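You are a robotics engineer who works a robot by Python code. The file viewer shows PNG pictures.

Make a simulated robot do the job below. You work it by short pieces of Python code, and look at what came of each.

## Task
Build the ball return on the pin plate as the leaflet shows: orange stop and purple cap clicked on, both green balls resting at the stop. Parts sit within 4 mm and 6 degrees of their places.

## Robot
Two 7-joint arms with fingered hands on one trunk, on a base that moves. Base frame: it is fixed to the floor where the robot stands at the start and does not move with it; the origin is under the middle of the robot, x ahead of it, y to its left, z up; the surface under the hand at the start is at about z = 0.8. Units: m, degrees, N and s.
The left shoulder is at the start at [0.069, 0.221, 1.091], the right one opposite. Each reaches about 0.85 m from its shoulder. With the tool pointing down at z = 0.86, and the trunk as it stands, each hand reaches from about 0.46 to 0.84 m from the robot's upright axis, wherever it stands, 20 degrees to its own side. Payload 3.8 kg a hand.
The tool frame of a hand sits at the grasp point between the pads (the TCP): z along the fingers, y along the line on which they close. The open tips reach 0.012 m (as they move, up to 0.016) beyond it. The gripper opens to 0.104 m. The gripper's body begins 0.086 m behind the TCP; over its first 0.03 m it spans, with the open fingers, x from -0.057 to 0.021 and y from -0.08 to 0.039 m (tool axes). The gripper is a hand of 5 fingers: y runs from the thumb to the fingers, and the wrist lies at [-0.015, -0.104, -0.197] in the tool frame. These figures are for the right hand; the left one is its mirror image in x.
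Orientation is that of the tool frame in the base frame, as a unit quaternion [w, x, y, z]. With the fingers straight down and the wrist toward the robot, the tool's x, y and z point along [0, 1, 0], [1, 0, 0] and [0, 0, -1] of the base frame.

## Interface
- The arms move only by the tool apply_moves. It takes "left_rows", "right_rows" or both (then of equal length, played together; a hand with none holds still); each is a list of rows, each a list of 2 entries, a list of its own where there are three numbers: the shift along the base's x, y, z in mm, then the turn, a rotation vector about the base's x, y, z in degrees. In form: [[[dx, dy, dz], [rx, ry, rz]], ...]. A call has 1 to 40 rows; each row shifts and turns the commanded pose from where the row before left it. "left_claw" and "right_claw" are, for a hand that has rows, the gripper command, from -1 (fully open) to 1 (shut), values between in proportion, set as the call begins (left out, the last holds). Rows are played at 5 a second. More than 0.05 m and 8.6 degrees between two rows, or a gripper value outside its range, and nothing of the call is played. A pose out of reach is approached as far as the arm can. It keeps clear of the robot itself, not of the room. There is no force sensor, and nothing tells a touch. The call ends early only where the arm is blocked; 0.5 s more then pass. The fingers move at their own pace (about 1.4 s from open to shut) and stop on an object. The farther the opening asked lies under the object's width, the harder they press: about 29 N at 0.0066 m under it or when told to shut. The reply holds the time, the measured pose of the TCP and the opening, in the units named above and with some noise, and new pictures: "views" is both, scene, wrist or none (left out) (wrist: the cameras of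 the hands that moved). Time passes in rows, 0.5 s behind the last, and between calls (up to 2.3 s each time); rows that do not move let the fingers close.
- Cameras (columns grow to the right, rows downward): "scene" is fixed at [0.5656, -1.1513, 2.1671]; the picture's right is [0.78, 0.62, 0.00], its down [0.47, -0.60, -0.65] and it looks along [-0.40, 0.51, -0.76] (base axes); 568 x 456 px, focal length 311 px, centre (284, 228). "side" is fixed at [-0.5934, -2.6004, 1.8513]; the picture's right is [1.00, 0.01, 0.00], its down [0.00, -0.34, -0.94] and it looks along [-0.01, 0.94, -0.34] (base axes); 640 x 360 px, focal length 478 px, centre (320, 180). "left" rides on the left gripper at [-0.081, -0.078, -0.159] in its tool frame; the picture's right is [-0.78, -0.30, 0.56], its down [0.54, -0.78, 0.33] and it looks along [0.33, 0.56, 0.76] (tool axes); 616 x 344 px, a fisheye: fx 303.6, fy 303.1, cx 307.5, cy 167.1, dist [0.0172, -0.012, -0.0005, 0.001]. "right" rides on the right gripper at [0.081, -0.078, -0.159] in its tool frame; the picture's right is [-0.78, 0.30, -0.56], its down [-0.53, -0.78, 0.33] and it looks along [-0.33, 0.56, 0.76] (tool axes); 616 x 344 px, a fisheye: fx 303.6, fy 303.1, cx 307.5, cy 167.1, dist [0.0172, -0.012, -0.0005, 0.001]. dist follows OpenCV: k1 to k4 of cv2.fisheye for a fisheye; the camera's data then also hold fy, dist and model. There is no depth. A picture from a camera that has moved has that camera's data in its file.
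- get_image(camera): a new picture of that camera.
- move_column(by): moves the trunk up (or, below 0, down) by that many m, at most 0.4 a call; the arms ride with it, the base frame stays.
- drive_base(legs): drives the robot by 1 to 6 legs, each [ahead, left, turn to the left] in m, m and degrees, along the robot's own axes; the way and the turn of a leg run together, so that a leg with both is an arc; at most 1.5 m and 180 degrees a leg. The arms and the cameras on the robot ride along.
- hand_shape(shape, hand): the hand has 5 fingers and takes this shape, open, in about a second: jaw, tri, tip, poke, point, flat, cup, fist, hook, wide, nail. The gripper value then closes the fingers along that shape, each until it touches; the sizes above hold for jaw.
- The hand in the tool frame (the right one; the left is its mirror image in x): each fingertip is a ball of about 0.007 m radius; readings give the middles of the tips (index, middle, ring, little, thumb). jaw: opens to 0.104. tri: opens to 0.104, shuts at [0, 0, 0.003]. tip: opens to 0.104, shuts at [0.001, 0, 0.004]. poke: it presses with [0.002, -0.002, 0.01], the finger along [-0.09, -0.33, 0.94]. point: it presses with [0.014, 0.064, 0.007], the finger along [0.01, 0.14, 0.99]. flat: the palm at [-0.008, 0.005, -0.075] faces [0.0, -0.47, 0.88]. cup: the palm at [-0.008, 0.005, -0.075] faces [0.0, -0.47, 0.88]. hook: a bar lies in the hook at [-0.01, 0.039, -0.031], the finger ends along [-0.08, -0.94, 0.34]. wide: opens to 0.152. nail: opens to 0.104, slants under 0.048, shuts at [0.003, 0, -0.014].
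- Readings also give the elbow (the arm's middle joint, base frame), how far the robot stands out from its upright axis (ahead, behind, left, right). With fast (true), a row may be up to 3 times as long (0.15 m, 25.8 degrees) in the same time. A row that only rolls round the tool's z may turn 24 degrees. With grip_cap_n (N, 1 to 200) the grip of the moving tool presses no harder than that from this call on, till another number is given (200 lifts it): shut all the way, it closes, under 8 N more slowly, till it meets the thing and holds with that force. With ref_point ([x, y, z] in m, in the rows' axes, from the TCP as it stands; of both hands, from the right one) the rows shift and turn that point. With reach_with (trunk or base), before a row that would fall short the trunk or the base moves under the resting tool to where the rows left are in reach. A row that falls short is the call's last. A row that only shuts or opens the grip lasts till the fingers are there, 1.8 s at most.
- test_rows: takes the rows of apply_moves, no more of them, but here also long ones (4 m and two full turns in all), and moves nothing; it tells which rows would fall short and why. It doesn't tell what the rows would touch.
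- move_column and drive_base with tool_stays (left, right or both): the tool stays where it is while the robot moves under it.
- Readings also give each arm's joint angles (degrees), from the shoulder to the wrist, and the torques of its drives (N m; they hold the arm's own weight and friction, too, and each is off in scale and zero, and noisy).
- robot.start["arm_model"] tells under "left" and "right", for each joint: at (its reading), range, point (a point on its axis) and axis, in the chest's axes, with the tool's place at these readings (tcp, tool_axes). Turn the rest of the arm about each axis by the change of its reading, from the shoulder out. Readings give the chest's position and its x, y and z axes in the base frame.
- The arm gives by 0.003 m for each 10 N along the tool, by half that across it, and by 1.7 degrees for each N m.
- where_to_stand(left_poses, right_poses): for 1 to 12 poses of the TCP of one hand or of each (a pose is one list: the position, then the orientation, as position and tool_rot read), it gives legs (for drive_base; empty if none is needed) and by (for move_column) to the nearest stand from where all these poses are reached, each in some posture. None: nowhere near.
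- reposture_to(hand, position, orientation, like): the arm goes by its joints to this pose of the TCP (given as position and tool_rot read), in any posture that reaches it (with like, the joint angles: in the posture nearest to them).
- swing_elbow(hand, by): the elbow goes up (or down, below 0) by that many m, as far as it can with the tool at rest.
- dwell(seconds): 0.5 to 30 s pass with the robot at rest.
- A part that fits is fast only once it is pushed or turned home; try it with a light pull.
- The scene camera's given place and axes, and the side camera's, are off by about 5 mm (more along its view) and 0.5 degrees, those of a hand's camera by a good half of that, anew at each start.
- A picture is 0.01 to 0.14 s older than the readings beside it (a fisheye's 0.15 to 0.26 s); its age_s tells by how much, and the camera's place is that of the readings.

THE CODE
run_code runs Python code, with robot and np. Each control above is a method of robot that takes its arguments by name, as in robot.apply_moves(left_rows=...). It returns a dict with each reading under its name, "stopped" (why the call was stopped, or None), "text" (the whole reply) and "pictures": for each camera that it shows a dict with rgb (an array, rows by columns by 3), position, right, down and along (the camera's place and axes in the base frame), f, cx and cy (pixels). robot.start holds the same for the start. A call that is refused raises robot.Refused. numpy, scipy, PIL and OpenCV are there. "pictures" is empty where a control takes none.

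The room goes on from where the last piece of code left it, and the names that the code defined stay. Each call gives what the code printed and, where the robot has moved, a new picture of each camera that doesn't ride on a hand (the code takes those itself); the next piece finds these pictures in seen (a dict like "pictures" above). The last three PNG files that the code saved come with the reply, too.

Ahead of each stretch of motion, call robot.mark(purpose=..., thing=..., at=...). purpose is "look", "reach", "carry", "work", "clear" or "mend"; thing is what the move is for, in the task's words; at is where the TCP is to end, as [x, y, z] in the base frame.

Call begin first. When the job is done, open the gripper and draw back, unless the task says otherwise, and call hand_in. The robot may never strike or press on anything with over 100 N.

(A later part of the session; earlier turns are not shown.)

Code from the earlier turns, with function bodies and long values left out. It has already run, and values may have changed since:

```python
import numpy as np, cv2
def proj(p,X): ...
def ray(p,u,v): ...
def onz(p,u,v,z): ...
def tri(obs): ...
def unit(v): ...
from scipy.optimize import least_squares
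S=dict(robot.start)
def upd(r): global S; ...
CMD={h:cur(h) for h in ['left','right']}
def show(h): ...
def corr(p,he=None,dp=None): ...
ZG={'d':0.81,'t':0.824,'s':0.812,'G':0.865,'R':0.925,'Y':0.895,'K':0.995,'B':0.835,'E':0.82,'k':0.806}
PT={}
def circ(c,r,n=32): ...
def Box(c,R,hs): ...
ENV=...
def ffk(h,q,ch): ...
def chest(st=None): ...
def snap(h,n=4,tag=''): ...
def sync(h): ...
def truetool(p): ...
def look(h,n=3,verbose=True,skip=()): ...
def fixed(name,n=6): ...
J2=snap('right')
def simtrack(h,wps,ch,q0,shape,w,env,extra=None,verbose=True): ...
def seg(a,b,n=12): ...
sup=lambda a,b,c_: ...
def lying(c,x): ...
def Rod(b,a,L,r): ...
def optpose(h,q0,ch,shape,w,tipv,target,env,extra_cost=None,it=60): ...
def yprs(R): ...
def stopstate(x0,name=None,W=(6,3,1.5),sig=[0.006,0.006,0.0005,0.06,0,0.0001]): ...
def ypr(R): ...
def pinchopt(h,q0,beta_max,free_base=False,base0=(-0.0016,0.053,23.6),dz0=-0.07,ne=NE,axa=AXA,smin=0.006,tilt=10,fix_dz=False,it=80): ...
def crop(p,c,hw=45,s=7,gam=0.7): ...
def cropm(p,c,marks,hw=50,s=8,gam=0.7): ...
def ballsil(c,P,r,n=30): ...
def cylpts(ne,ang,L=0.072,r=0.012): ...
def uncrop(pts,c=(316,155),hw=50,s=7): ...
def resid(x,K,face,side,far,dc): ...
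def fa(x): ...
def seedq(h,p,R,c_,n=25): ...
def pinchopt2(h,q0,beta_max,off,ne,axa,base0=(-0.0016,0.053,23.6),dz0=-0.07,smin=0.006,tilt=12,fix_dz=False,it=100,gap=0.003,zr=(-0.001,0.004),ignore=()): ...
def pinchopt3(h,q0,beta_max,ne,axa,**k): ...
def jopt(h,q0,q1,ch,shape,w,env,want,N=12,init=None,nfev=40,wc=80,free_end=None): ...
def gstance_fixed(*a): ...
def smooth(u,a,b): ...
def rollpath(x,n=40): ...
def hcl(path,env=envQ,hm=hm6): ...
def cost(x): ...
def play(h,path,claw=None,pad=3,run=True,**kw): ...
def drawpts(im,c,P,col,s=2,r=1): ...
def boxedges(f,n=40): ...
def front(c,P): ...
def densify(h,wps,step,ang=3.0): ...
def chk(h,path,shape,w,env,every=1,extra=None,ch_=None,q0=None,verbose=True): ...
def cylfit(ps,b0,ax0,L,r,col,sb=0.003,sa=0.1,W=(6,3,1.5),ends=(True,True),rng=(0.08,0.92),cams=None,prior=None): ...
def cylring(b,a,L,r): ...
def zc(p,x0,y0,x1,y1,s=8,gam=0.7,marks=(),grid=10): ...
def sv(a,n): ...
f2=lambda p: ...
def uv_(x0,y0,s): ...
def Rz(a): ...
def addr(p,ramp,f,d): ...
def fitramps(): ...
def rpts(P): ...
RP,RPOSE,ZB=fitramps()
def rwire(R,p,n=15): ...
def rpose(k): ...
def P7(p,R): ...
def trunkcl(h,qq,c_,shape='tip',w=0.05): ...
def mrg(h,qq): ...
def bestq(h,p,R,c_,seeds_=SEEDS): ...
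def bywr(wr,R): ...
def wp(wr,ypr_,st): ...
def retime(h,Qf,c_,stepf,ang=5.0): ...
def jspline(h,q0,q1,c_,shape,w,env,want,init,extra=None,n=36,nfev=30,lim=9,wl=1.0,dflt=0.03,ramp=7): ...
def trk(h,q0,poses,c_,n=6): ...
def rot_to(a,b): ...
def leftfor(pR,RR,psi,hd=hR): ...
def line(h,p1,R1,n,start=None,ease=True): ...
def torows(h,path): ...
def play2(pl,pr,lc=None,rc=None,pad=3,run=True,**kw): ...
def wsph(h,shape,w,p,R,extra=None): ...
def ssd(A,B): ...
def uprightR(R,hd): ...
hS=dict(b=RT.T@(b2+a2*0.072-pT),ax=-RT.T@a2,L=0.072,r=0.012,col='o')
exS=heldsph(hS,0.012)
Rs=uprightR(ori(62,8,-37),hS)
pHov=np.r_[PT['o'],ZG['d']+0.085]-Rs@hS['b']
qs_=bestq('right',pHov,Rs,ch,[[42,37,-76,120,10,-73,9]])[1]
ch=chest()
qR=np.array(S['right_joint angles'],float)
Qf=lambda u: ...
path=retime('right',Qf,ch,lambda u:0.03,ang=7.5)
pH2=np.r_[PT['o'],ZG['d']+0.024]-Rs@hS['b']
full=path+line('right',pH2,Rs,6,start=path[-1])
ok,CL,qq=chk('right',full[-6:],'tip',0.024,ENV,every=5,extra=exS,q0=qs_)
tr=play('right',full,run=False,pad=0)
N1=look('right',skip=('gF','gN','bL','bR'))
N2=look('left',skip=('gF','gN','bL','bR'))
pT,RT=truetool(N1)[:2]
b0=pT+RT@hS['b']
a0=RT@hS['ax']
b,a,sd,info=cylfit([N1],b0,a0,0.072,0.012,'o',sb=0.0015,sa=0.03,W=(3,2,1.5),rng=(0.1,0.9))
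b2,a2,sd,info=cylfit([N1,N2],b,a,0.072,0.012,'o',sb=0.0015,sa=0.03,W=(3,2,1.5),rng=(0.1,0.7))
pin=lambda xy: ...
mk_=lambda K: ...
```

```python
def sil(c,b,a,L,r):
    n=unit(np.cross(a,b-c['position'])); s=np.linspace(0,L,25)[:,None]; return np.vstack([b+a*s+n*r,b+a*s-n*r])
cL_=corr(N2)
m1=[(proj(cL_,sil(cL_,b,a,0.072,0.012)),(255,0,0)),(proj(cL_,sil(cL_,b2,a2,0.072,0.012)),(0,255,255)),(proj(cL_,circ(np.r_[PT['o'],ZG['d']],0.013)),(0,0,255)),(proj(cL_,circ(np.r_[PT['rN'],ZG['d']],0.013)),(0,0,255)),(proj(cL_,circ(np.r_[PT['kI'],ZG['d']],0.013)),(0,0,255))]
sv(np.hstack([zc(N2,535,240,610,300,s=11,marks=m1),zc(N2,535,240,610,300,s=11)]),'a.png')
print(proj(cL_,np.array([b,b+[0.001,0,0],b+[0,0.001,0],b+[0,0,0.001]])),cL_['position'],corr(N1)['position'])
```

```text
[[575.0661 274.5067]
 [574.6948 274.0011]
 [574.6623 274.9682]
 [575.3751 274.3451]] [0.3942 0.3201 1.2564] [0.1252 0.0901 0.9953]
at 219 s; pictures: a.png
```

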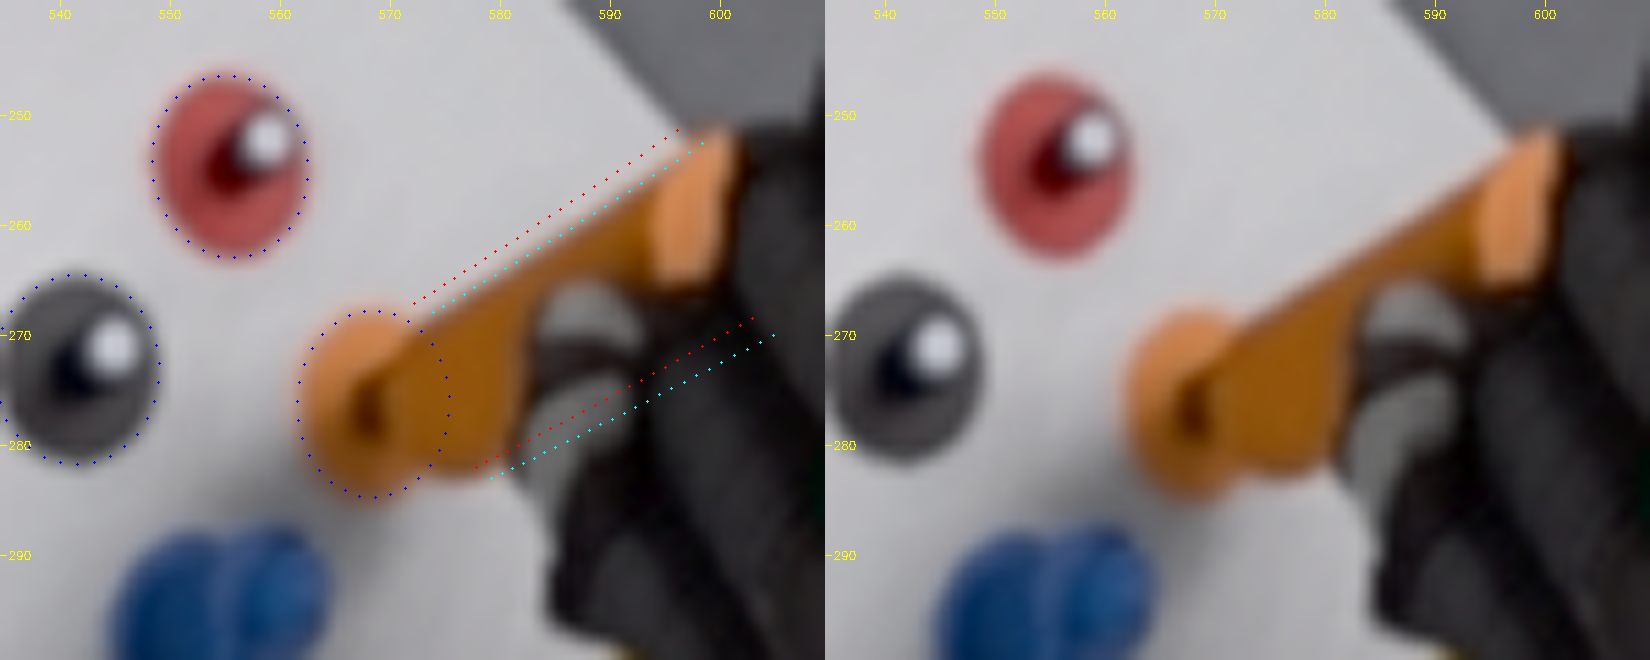

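```python
hS=dict(b=RT.T@(b2-pT),ax=RT.T@a2,L=0.072,r=0.012,col='o'); print(hS)
def shift(h,d,rot=None,about=None,n=3,pad=4,**kw):
    p,R=CMD[h]; Q=np.eye(3) if rot is None else rot
    ab=p if about is None else about
    return play(h,line(h,ab+Q@(p-ab)+np.array(d),Q@R,n,ease=False),pad=pad,**kw)
d=np.r_[PT['o'],ZG['d']+0.015]-b2
shift('right',d,rot=rot_to(a2,np.array([0,0,1.])),about=b2,n=3,pad=5)
def seestop(sa=0.01):
    global N1,N2
    N1=look('right',skip=('gF','gN','bL','bR','o')); N2=look('left',skip=('gF','gN','bL','bR','o'))
    pT,RT=truetool(N1)[:2]; b0=pT+RT@hS['b']; a0=RT@hS['ax']
    b,a,sd,info=cylfit([N1,N2],b0,a0,0.072,0.012,'o',sb=0.001,sa=sa,W=(2,1.5,1.5),rng=(0.2,0.75),ends=(False,True))
    print('model',(b0-np.r_[PT['o'],ZG['d']])*1000,a0,'fit',(b-np.r_[PT['o'],ZG['d']])*1000,a)
    mk_=lambda K:[(proj(corr(K),cylring(b0,a0,0.072,0.012)),(0,255,255)),(proj(corr(K),sil(corr(K),b0,a0,0.072,0.012)),(0,255,255)),(proj(corr(K),circ(np.r_[PT['o'],ZG['d']],0.013)),(0,0,255))]
    sv(np.hstack([zc(N1,215,170,345,250,s=7,marks=mk_(N1)),zc(N2,545,240,615,296,s=10,marks=mk_(N2))]),'a.png')
    return b0,a0,b,a
b0,a0,b,a=seestop()
```

```text
{'b': array([0.0293, 0.0126, 0.0534]), 'ax': array([-0.5569, -0.1313, -0.8201]), 'L': 0.072, 'r': 0.012, 'col': 'o'}
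right t 220.5 pos [0.3021 0.0723 0.8861] err mm [0.2 2.2 1.1] rot err [-0.1 -0.1  0. ] w 0.0208 q [91.3, 28.2, -126.6, 118.9, 19.8, -61.8, 51.5] elbow [0.2044, -0.2304, 1.2493] tq [16.46, -0.89, 6.0, 1.2, -0.66, 0.13, -0.24] stopped None
   pnp ['yL', 'kI', 'kO'] [ 0.17 -0.36  0.33  0.01  0.03  0.04] res 0.28
   pnp ['yL', 'yR', 'rF', 'rN', 'kI'] [ 0.84 -0.03  0.22  0.03  0.06 -0.09] res 0.54
model [ 0.8332 -0.5103 14.1687] [-0.003   0.0023  1.    ] fit [ 0.6665 -0.5615 12.9575] [0.0027 0.0045 1.    ]
at 221 s; pictures: scene, side, a.png
```

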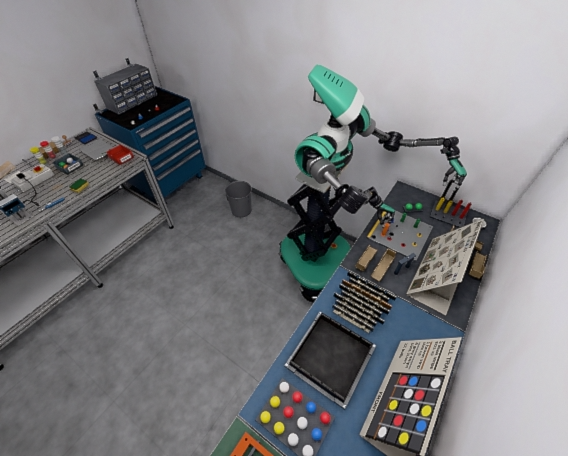

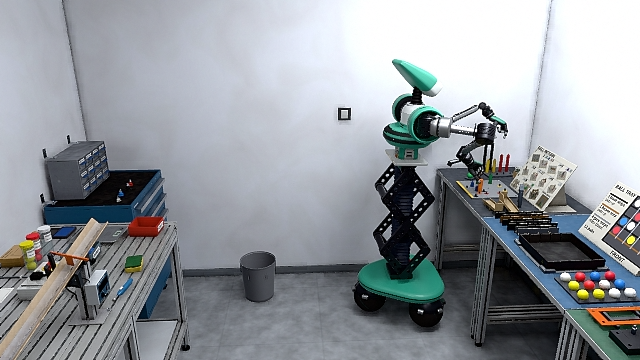

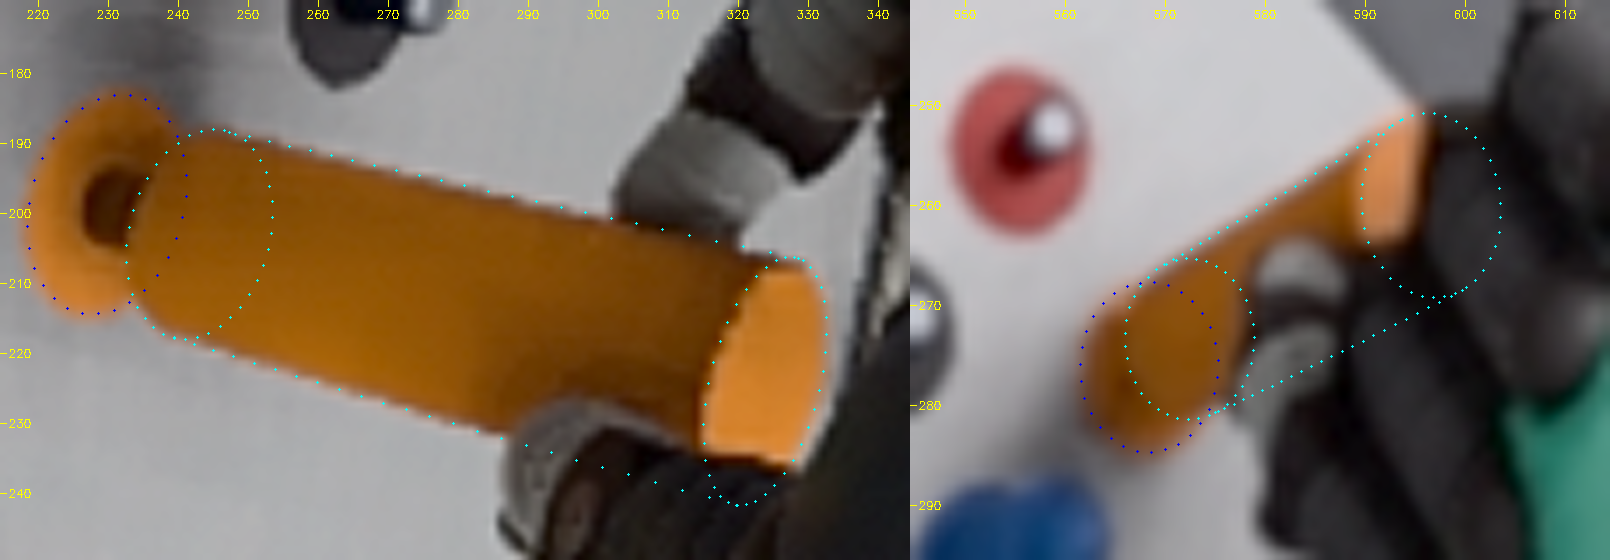

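```python
def force(h,tq0,pt=None):
    o=ffk(h,np.array(S[h+'_joint angles']),chest()); pt=o[0] if pt is None else pt
    Jt=np.array([np.cross(a,pt-p) for p,a in zip(o[2],o[3])]); wt=np.array([1,1,1,2,5,5,5.])
    return np.linalg.lstsq(-Jt*wt[:,None],(np.array(S[h+'_joint torques'])-tq0)*wt,rcond=None)[0].round(1)
tq0=np.array(S['right_joint torques'])
p0,R0s=CMD['right']
robot.mark(purpose='work',thing='orange stop',at=list(map(float,p0+[0,0,-0.014])))
path=[(p0+[-0.0007,0.0005,-0.001],R0s)]+[(p0+[-0.0007,0.0005,-z],R0s) for z in (0.003,0.0055,0.008,0.0105,0.0125,0.014)]
play('right',path,pad=3,grip_cap_n=24); print(force('right',tq0),S['right_fingertips'][::4])
b0,a0,b,a=seestop(0.03)
```

```text
right t 223.0 pos [0.3019 0.0715 0.8732] err mm [0.7 0.9 2.2] rot err [ 0.1  0.3 -0.1] w 0.0045 q [89.4, 27.7, -126.8, 117.1, 18.5, -61.2, 52.0] elbow [0.2053, -0.2257, 1.2398] tq [16.13, -2.05, 5.87, 1.12, -0.6, 0.08, -0.32] stopped None
[0.  0.  0.4] [[0.0008, 0.0143, 0.0039], [0.0, -0.0048, 0.0034]]
   pnp ['yL', 'rN', 'kI', 'kO'] [ 0.41 -0.46 -0.08 -0.02  0.07  0.05] res 0.45
   pnp ['yL', 'yR', 'rF', 'rN', 'kI'] [ 0.73 -0.03 -0.1   0.01  0.13 -0.09] res 0.53
model [ 0.2843 -0.4385  1.084 ] [0.0048 0.0002 1.    ] fit [-0.4297 -0.0706  1.0388] [-0.0097  0.0075  0.9999]
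at 223 s; pictures: scene, side, a.png
```

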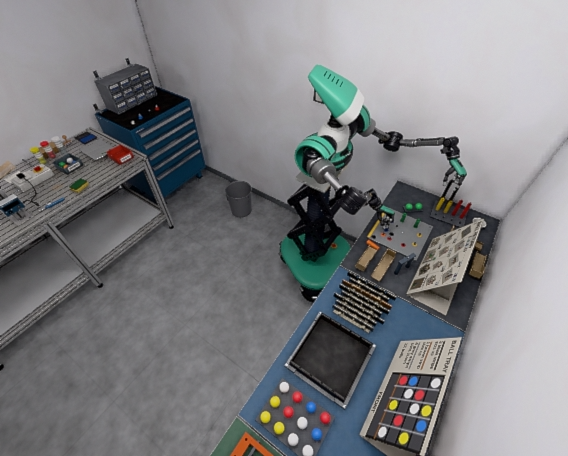

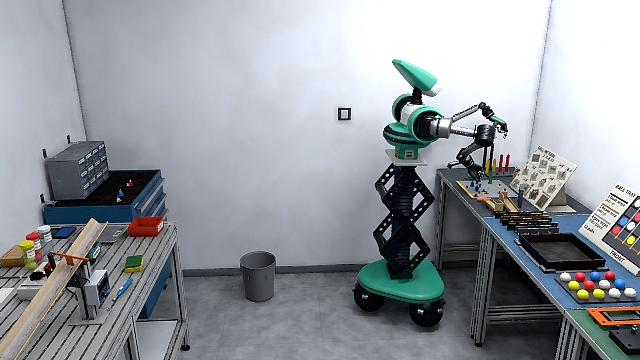

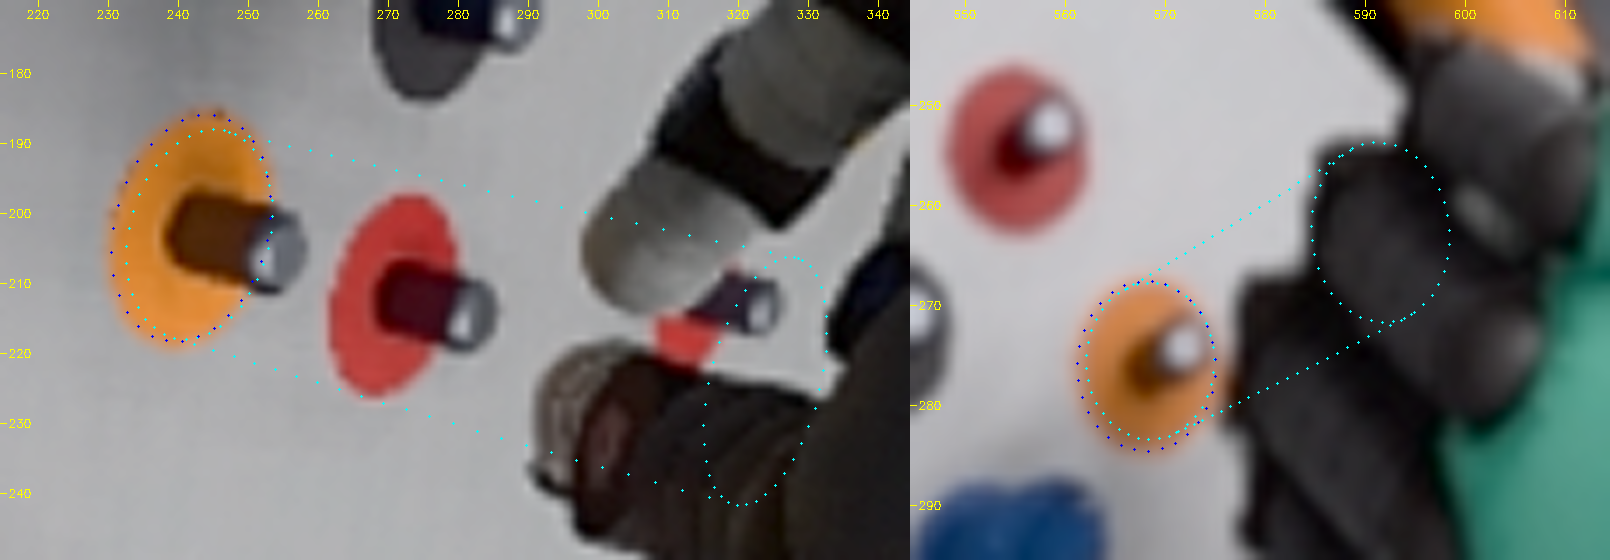

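```python
N1=look('right',skip=('gF','gN','bL','bR')); N2=look('left',skip=('gF','gN','bL','bR'))
f3=lambda p,s=2:cv2.resize((255*(np.array(p['rgb'])/255.)**0.75).astype(np.uint8),None,fx=s,fy=s,interpolation=cv2.INTER_CUBIC).copy()
im=f3(N1)
for k in 'CD': drawpts(im,corr(N1),rwire(*rpose(k)),(255,0,0))
sv(im,'a.png')
im=f3(N2)
for k in 'CDA': drawpts(im,corr(N2),rwire(*rpose(k)),(255,0,0))
sv(im,'b.png')
SC=fixed('scene'); sv(zc(SC,345,190,455,290,s=9,marks=[(proj(SC,rwire(*rpose(k))),(255,0,0)) for k in 'CD']),'c.png')
```

```text
pnp ['yL', 'rN', 'kI', 'o', 'kO'] [ 0.43 -0.58  0.07 -0.03  0.06  0.06] res 0.44
   pnp ['yL', 'yR', 'rF', 'rN', 'kI', 'o'] [ 0.75 -0.02 -0.09  0.01  0.13 -0.09] res 0.5
at 223 s; pictures: a.png, b.png, c.png
```

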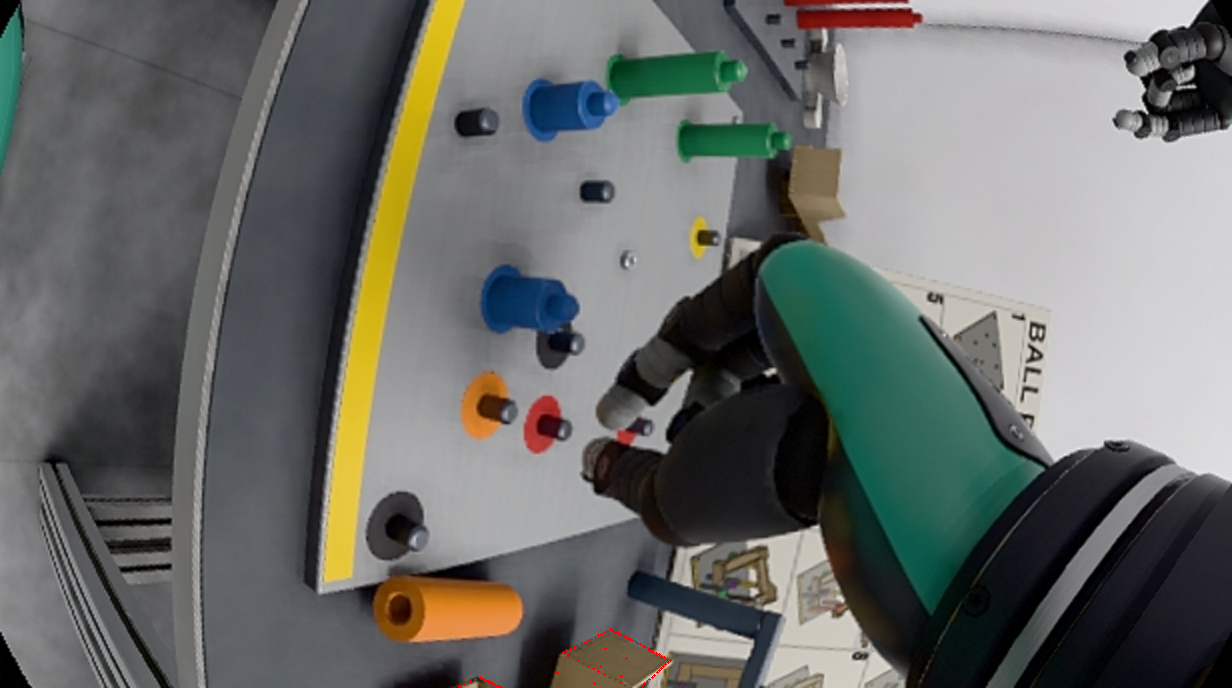

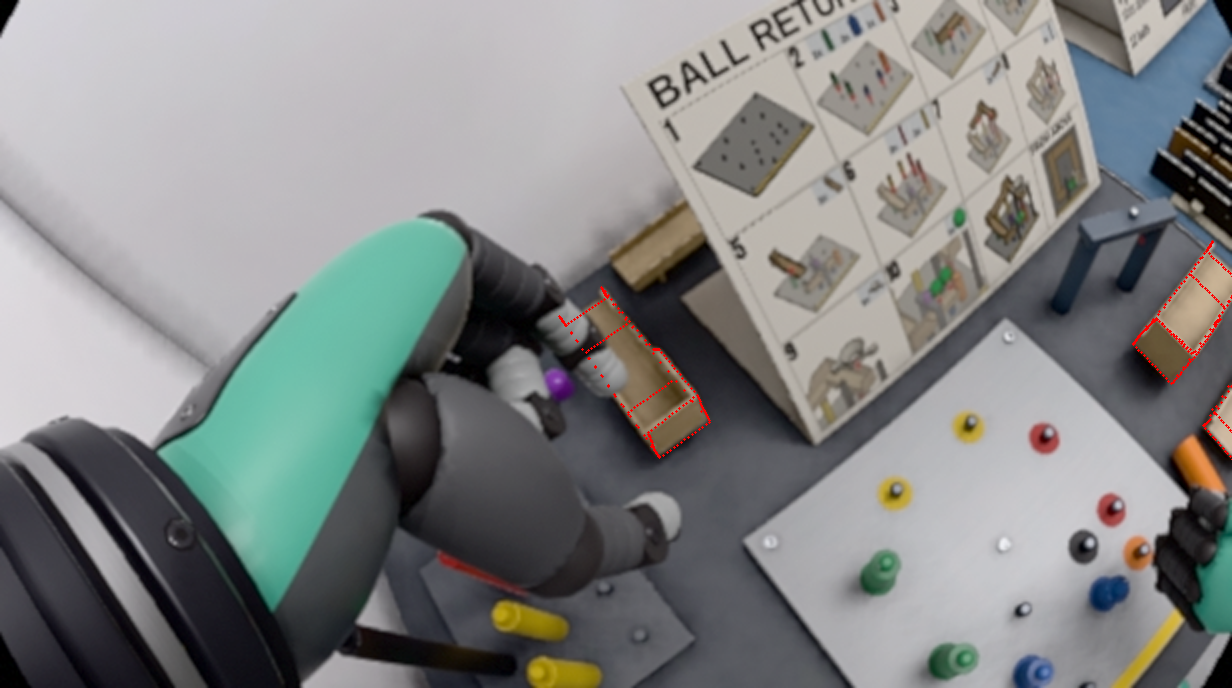

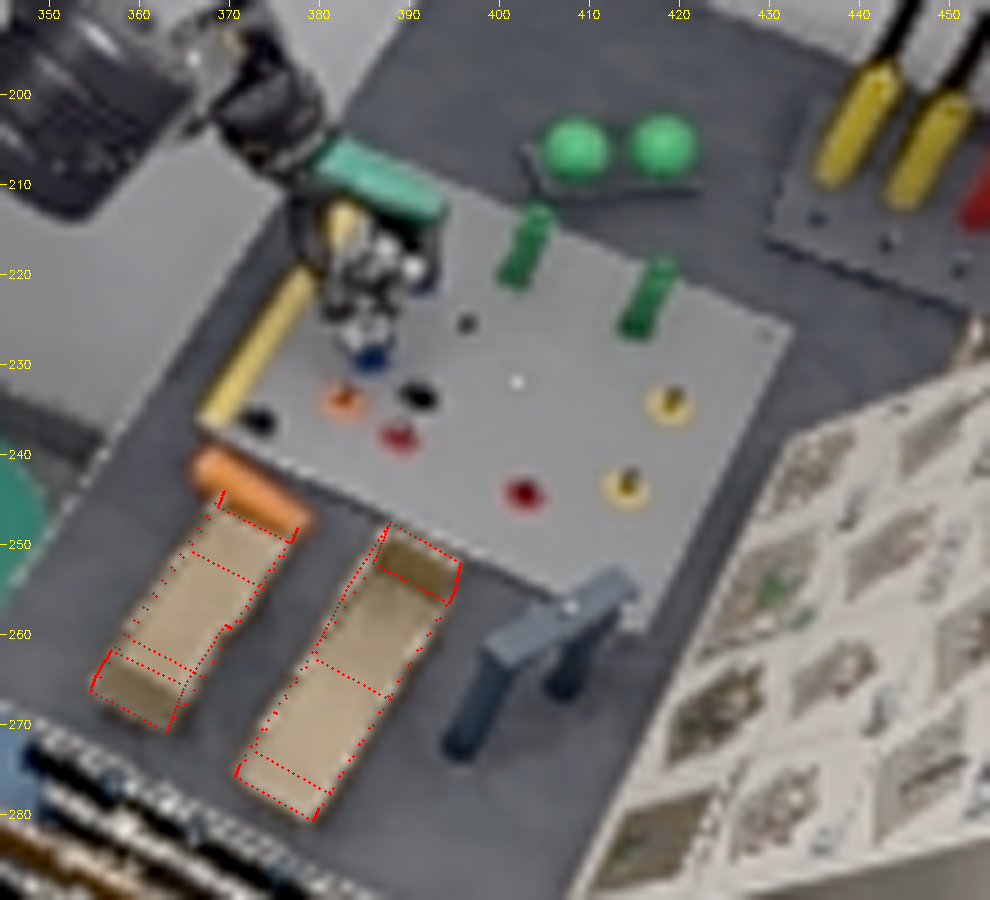

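```python
cR_=corr(N1); cL_=corr(N2)
h0=onz(cR_,200,304,0.812); print(h0,onz(cR_,252,304,0.812),onz(cL_,594,226,0.812))
a0=unit(onz(cL_,594,226,0.812)-h0)
b,a,sd,info=cylfit([N1],h0,a0,0.072,0.012,'o',sb=[0.004,0.004,0.0008],sa=0.1,W=(5,3,1.5))
print(b,a,sd,np.degrees(np.arctan2(a[1],a[0])),b+a*0.072)
sv(np.hstack([zc(N1,140,250,300,344,s=6,marks=[(proj(cR_,cylring(b,a,0.072,0.012)),(0,255,255))]),zc(N2,515,90,616,250,s=3,marks=[(proj(cL_,cylring(b,a,0.072,0.012)),(0,255,255))])[:564]]) if False else zc(N1,140,250,300,344,s=8,marks=[(proj(cR_,cylring(b,a,0.072,0.012)),(0,255,255))]),'a.png')
sv(zc(N2,510,85,616,250,s=7,marks=[(proj(cL_,cylring(b,a,0.072,0.012)),(0,255,255))]),'b.png')
sv(zc(N1,300,270,410,344,s=9),'c.png')
print(onz(cR_,160,296.5,ZG['d']),onz(cR_,250,278,ZG['d']))
for k in ('plate','bridge','rampC'):
    f=ENV[k]; print(k,[(n,np.round(c.cell_contents,3).tolist()) for n,c in zip(f.__code__.co_freevars,f.__closure__)])
```

```text
[ 0.2804 -0.0071  0.812 ] [ 0.345  -0.0181  0.812 ] [ 0.3307 -0.0217  0.812 ]
[ 0.276  -0.0057  0.8128] [ 0.9867 -0.1582  0.0376] [0.0006 0.0004 0.0008 0.0081 0.0461] -9.106512259534302 [ 0.3471 -0.0171  0.8155]
[0.2448 0.0022 0.8095] [0.338  0.0078 0.8095]
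plate [('R', [[0.997, -0.075, 0.0], [0.075, 0.997, 0.0], [0.0, 0.0, 1.0]]), ('c', [0.375, 0.154, 0.804]), ('hs', [0.146, 0.146, 0.005])]
bridge [('R', [[0.978, 0.208, 0.0], [-0.208, 0.978, -0.0], [-0.0, 0.0, 1.0]]), ('c', [0.489, -0.076, 0.86]), ('hs', [0.012, 0.053, 0.065])]
rampC [('R', [[0.997, -0.075, 0.0], [0.075, 0.997, 0.0], [0.0, 0.0, 1.0]]), ('c', [0.405, -0.125, 0.825]), ('hs', [0.026, 0.09, 0.028])]
at 223 s; pictures: a.png, b.png, c.png
```

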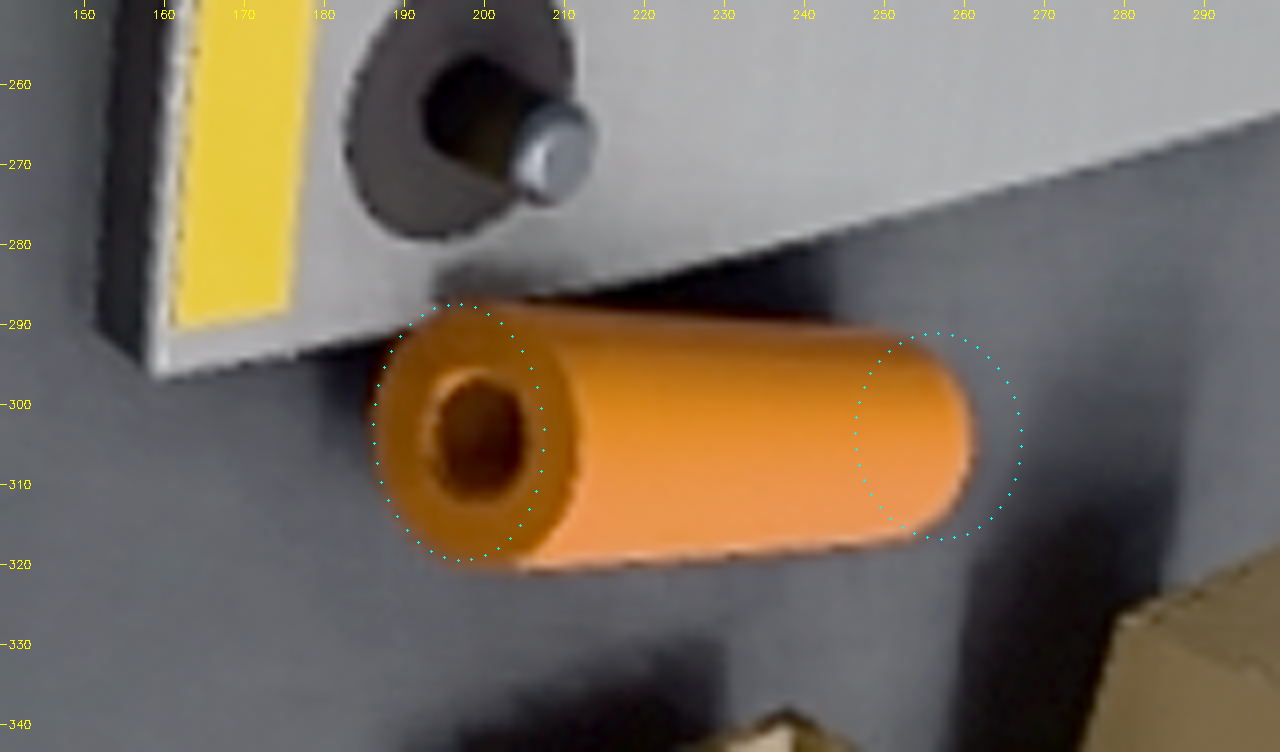

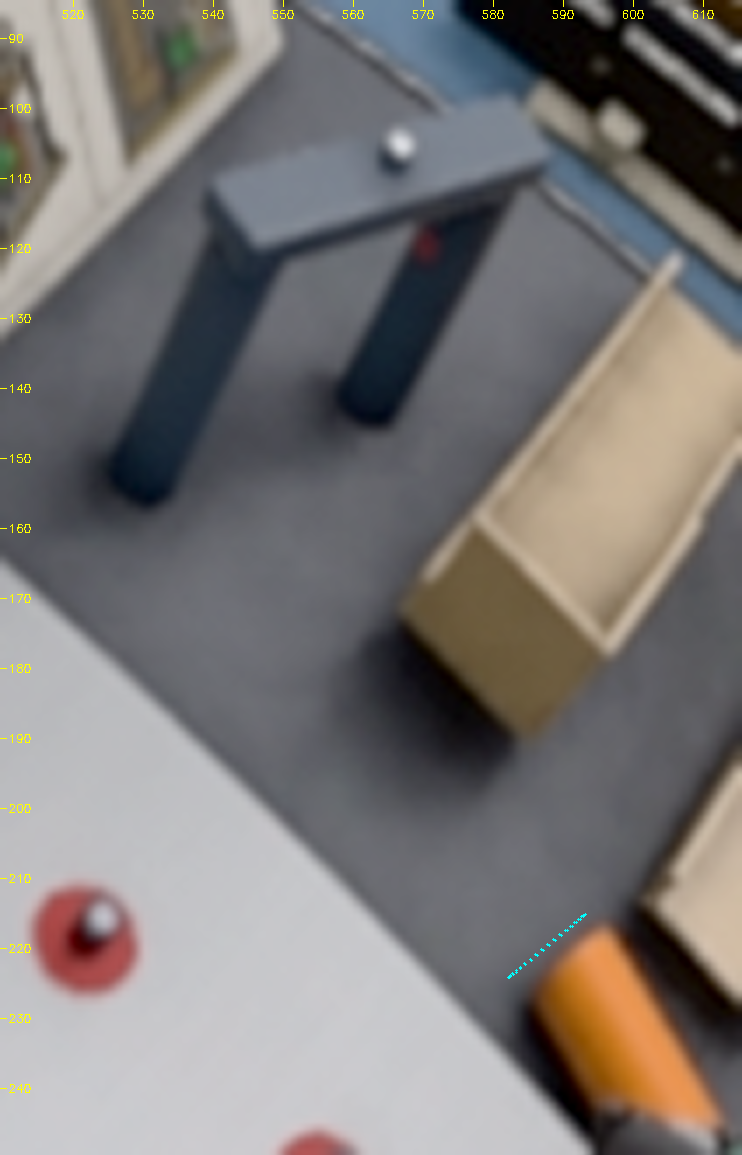

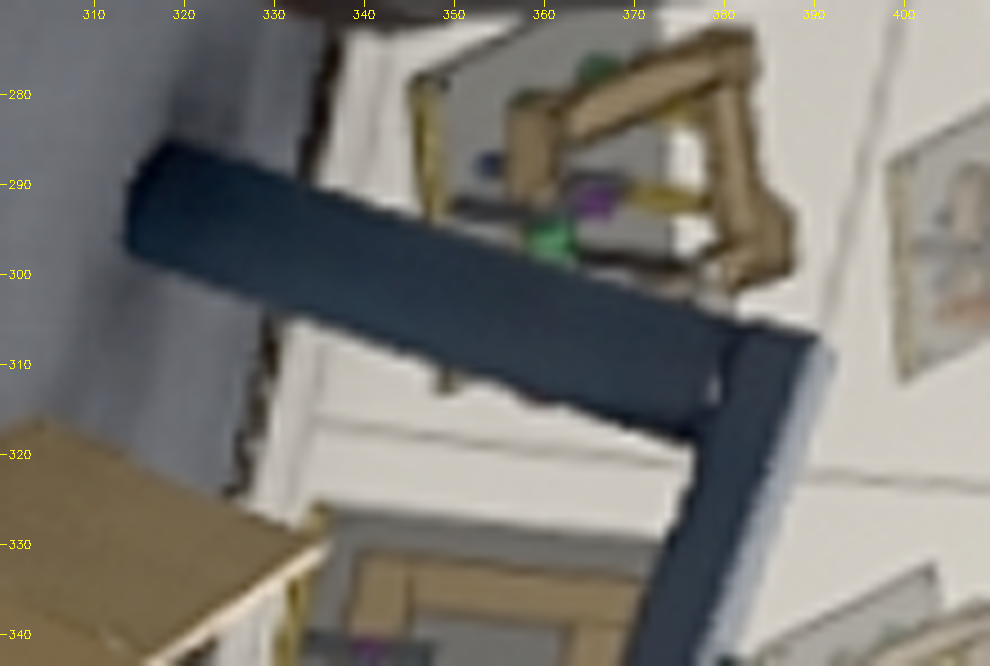

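```python
fR=uv_(140,250,8); fL=uv_(510,85,7)
faceR=[fR(*p) for p in [(372,430),(385,370),(420,325),(470,302),(530,325),(568,380),(579,445),(562,510),(520,562),(470,568),(410,535),(380,480)]]
farR=[fR(*p) for p in [(915,345),(955,380),(973,440),(960,495),(920,532)]]
sideR=[fR(*p) for p in [(600,308),(750,320),(860,331),(600,569),(750,556),(860,545)]]
farL=[fL(*p) for p in [(605,925),(535,998),(565,955)]]
sideL=[fL(*p) for p in [(640,975),(700,1080),(555,1050),(590,1110)]]
def cres(c,b,a,L,r,face,far,side):
    o=c['position']; out=[]
    for P,uvs in((b,face),(b+a*L,far)):
        ring=proj(c,cylring(P,a,0,r)[:40]); ring=np.vstack([np.linspace(ring[i],ring[i+1],10) for i in range(39)])
        for uv in uvs:
            dd=np.linalg.norm(ring-uv,axis=1); i=dd.argmin(); t=unit(ring[min(i+2,389)]-ring[max(i-2,0)]); out.append(np.cross(t,np.array(uv)-ring[i]))
    for uv in side:
        d=ray(c,*uv); n=unit(np.cross(d,a)); out.append((abs((b-o)@n)-r)/np.linalg.norm(b+a*L/2-o)*303)
    return np.array(out)
def fa(x):
    b=np.array([x[0],x[1],x[5]+x[4]]); a=np.array([np.cos(x[2]),np.sin(x[2]),0])
    return np.r_[cres(cR_,b,a,x[3],x[4],faceR,farR,sideR)/0.4,cres(cL_,b,a,x[3],x[4],[],farL,sideL)/0.6,(x[5]-0.8)/0.0007]
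r=least_squares(fa,[0.278,-0.007,-0.2,0.07,0.012,0.8],x_scale=[1e-3,1e-3,.01,1e-3,1e-3,1e-3],diff_step=1e-4); print(r.x,np.sqrt(np.diag(np.linalg.inv(r.jac.T@r.jac))),np.round(r.fun,1))
xS=r.x; bS=np.array([xS[0],xS[1],xS[5]+xS[4]]); aS=np.array([np.cos(xS[2]),np.sin(xS[2]),0])
sv(zc(N1,140,250,300,344,s=8,marks=[(proj(cR_,cylring(bS,aS,xS[3],xS[4])),(0,255,255))]),'a.png')
# bridge corners
fL2=uv_(510,85,7); fR2=uv_(300,270,9); fJ=uv_(0,0,7); cJ_=corr(J2)
print('pin top',tri([(cL_,*fL2(399,146)),(cJ_,*fJ(1330,603))]) if True else 0)
```

```text
[ 0.2785 -0.0066 -0.175   0.0626  0.013   0.7994] [0.0004 0.0003 0.004  0.0004 0.0001 0.0004] [-2.5 -1.5  0.7  0.8 -0.4 -2.  -2.4 -1.  -0.6  1.  -0.8 -2.   1.7 -0.  -0.8  0.1  2.7  0.5  0.1 -1.5  0.1 -1.6 -2.9 -1.8 -1.  -2.1  3.1  3.  -2.1 -2.3 -0.9]
pin top (array([ 0.4918, -0.0739,  0.9121]), [array([0., 0.]), array([0.1, 0.1])])
at 223 s; pictures: a.png
```

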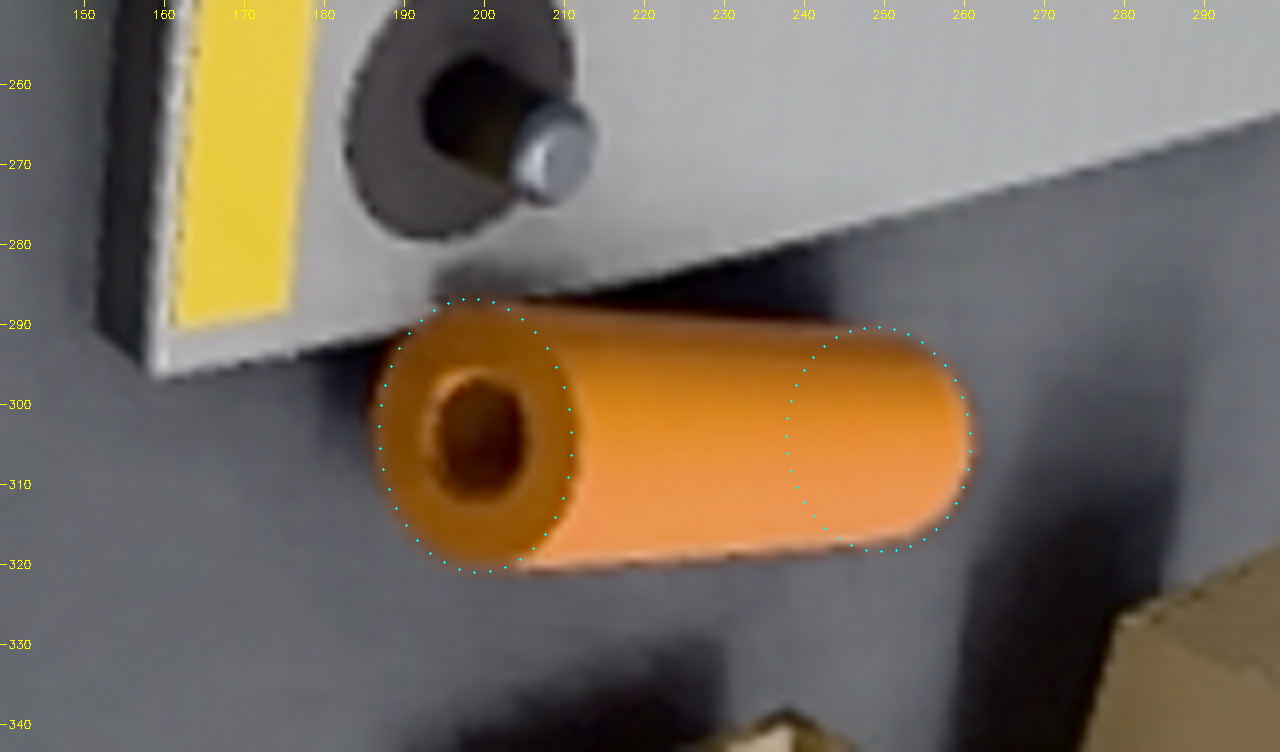

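```python
def fa(x):
    b=x[:3]; a=np.array([np.cos(x[3])*np.cos(x[4]),np.sin(x[3])*np.cos(x[4]),np.sin(x[4])])
    return np.r_[cres(cR_,b,a,x[5],x[6],faceR,farR,sideR)/0.4,cres(cL_,b,a,x[5],x[6],[],farL,sideL)/0.6,(x[5]-0.072)/0.003,(x[6]-0.012)/0.0005]
r=least_squares(fa,[0.27,-0.003,0.82,-0.2,-0.12,0.07,0.012],x_scale=[1e-3,1e-3,1e-3,.01,.01,1e-3,1e-3],diff_step=1e-4); print(r.x,np.sqrt(np.diag(np.linalg.inv(r.jac.T@r.jac))),np.round(r.fun,1))
xS=r.x; bS=xS[:3].copy(); aS=np.array([np.cos(xS[3])*np.cos(xS[4]),np.sin(xS[3])*np.cos(xS[4]),np.sin(xS[4])]); print(bS,bS+aS*xS[5],np.degrees(xS[3:5]))
sv(zc(N1,140,250,300,344,s=8,marks=[(proj(cR_,cylring(bS,aS,xS[5],xS[6])),(0,255,255))]),'a.png')
sv(zc(N2,560,195,616,260,s=9,marks=[(proj(cL_,cylring(bS,aS,xS[5],xS[6])),(0,255,255))]),'b.png')
```

```text
[ 0.2727 -0.003   0.8185 -0.2121 -0.0924  0.07    0.0123] [0.0009 0.0006 0.0009 0.0058 0.0109 0.0011 0.0001] [-0.1  0.3  1.1 -0.1  0.  -0.   0.2  1.  -0.3  0.6  0.1  0.1  0.8  0.2  0.   0.2  1.1  1.5  1.5  0.2  1.  -0.  -0.8 -3.  -0.7 -0.2  3.5  2.6 -1.3 -1.1 -0.7  0.5]
[ 0.2727 -0.003   0.8185] [ 0.3409 -0.0177  0.8121] [-12.1512  -5.2923]
at 223 s; pictures: a.png, b.png
```

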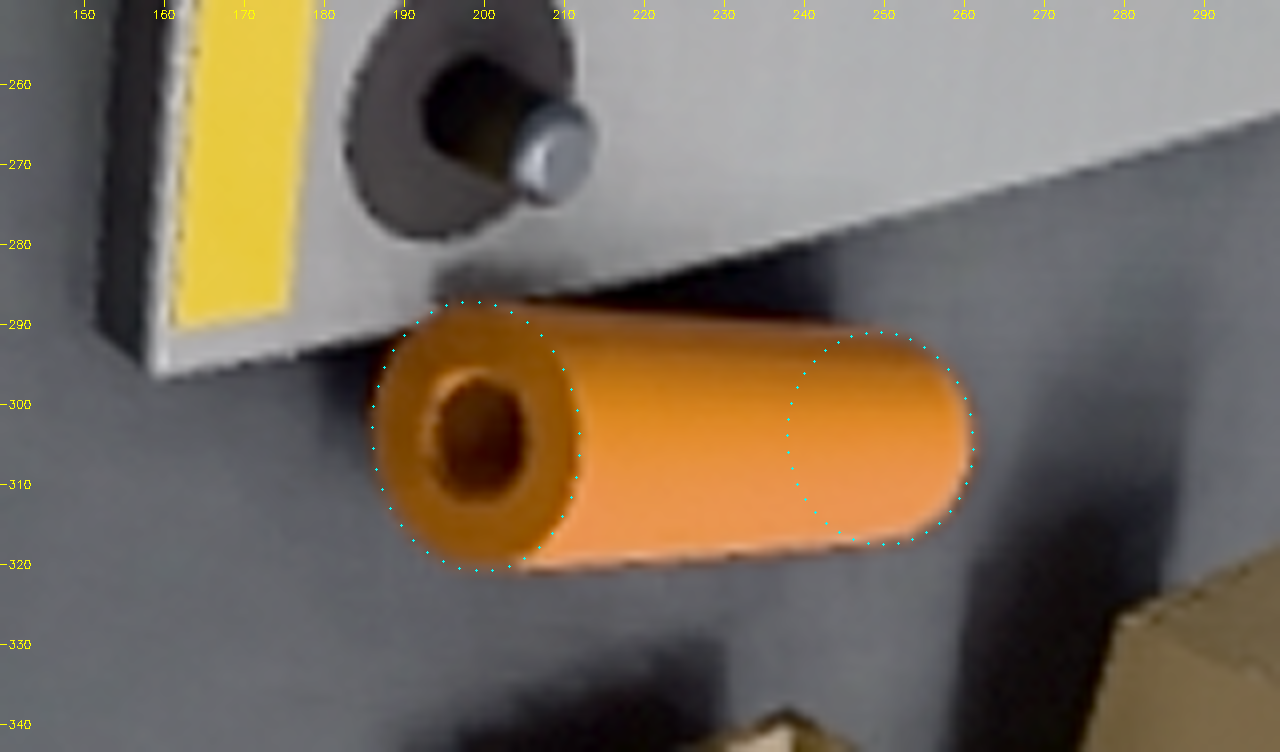

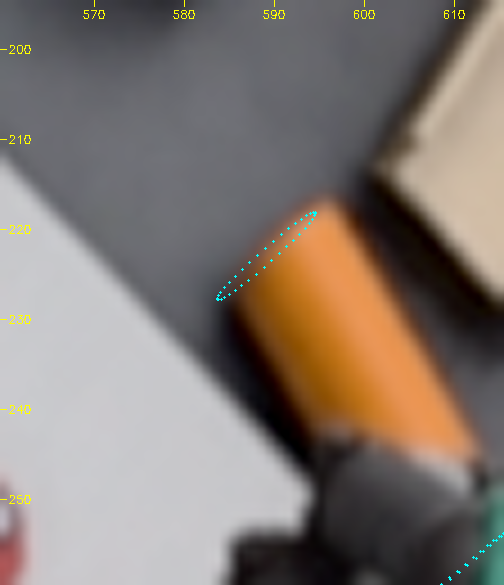

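```python
def Union(*fs): return lambda P:np.min([f(P) for f in fs],axis=0)
def Ramp(R,p):
    P=RP; s,c=np.sin(P['sg']),np.cos(P['sg']); Rc=R@np.array([[c,0,s],[0,1,0],[-s,0,c]]); o=p+R@np.array([0,0,P['zb']]); w=P['W']/2; t=0.003
    B=lambda a0,a1,y0,y1,n0,n1:Box(o+Rc@np.array([(a0+a1)/2,(y0+y1)/2,(n0+n1)/2]),Rc,[(a1-a0)/2,(y1-y0)/2,(n1-n0)/2])
    F=lambda x,h:Box(p+R@np.array([x,0,h/2]),R,[0.003,0.023,h/2])
    return Union(B(0,P['L'],-w,w,0,t),B(0,P['L'],w-t,w,0,P['hw']),B(0,P['L'],-w,-w+t,0,P['hw']),B(0,t,-w,w,0,0.042),B(0,0.056,-w,-w+t,0,0.0445),B(0,0.068,-w,-w+t,0,0.035),B(0,0.077,-w,-w+t,0,0.024),F(P['xh'],0.02),F(P['xl'],0.014))
for k in 'ABCD': ENV['ramp'+k]=Ramp(*rpose(k))
# bridge from picked corners
fL2=uv_(510,85,7); fR2=uv_(300,270,9); fJ=uv_(0,0,7)
for nm,obs in dict(farL=[(cL_,*fL2(258,245)),(cJ_,*fJ(1440,537))],farR=[(cL_,*fL2(212,182)),(cJ_,*fJ(1468,632))],nearL=[(cL_,*fL2(552,155)),(cJ_,*fJ(1075,590))],nearR=[(cL_,*fL2(513,95)),(cJ_,*fJ(1117,728))],farL2=[(cL_,*fL2(258,245)),(cR_,*fR2(818,338))]).items():
    print(nm,tri(obs))
print('feet',onz(cL_,*fL2(141,478),0.8),onz(cL_,*fL2(369,400),0.8),onz(cJ_,*fJ(712,843),0.8),onz(cR_,*fR2(160,200),0.8))
```

```text
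farL (array([ 0.5   , -0.0248,  0.9054]), [array([-0.1, -0.2]), array([-0.1, -0.2])])
farR (array([ 0.5174, -0.0303,  0.9055]), [array([0.1, 0.1]), array([0.1, 0.1])])
nearL (array([ 0.4652, -0.1174,  0.9051]), [array([0.1, 0.1]), array([0.2, 0.2])])
nearR (array([ 0.4831, -0.125 ,  0.9058]), [array([-0.2, -0.3]), array([-0.4, -0.5])])
farL2 (array([ 0.5   , -0.0252,  0.9045]), [array([-0.1,  0.1]), array([0.1, 0.2])])
feet [ 0.5054 -0.0355  0.8   ] [ 0.4773 -0.1123  0.8   ] [ 0.4787 -0.1115  0.8   ] [ 0.5051 -0.037   0.8   ]
at 223 s; pictures: none, as the robot has not moved
```

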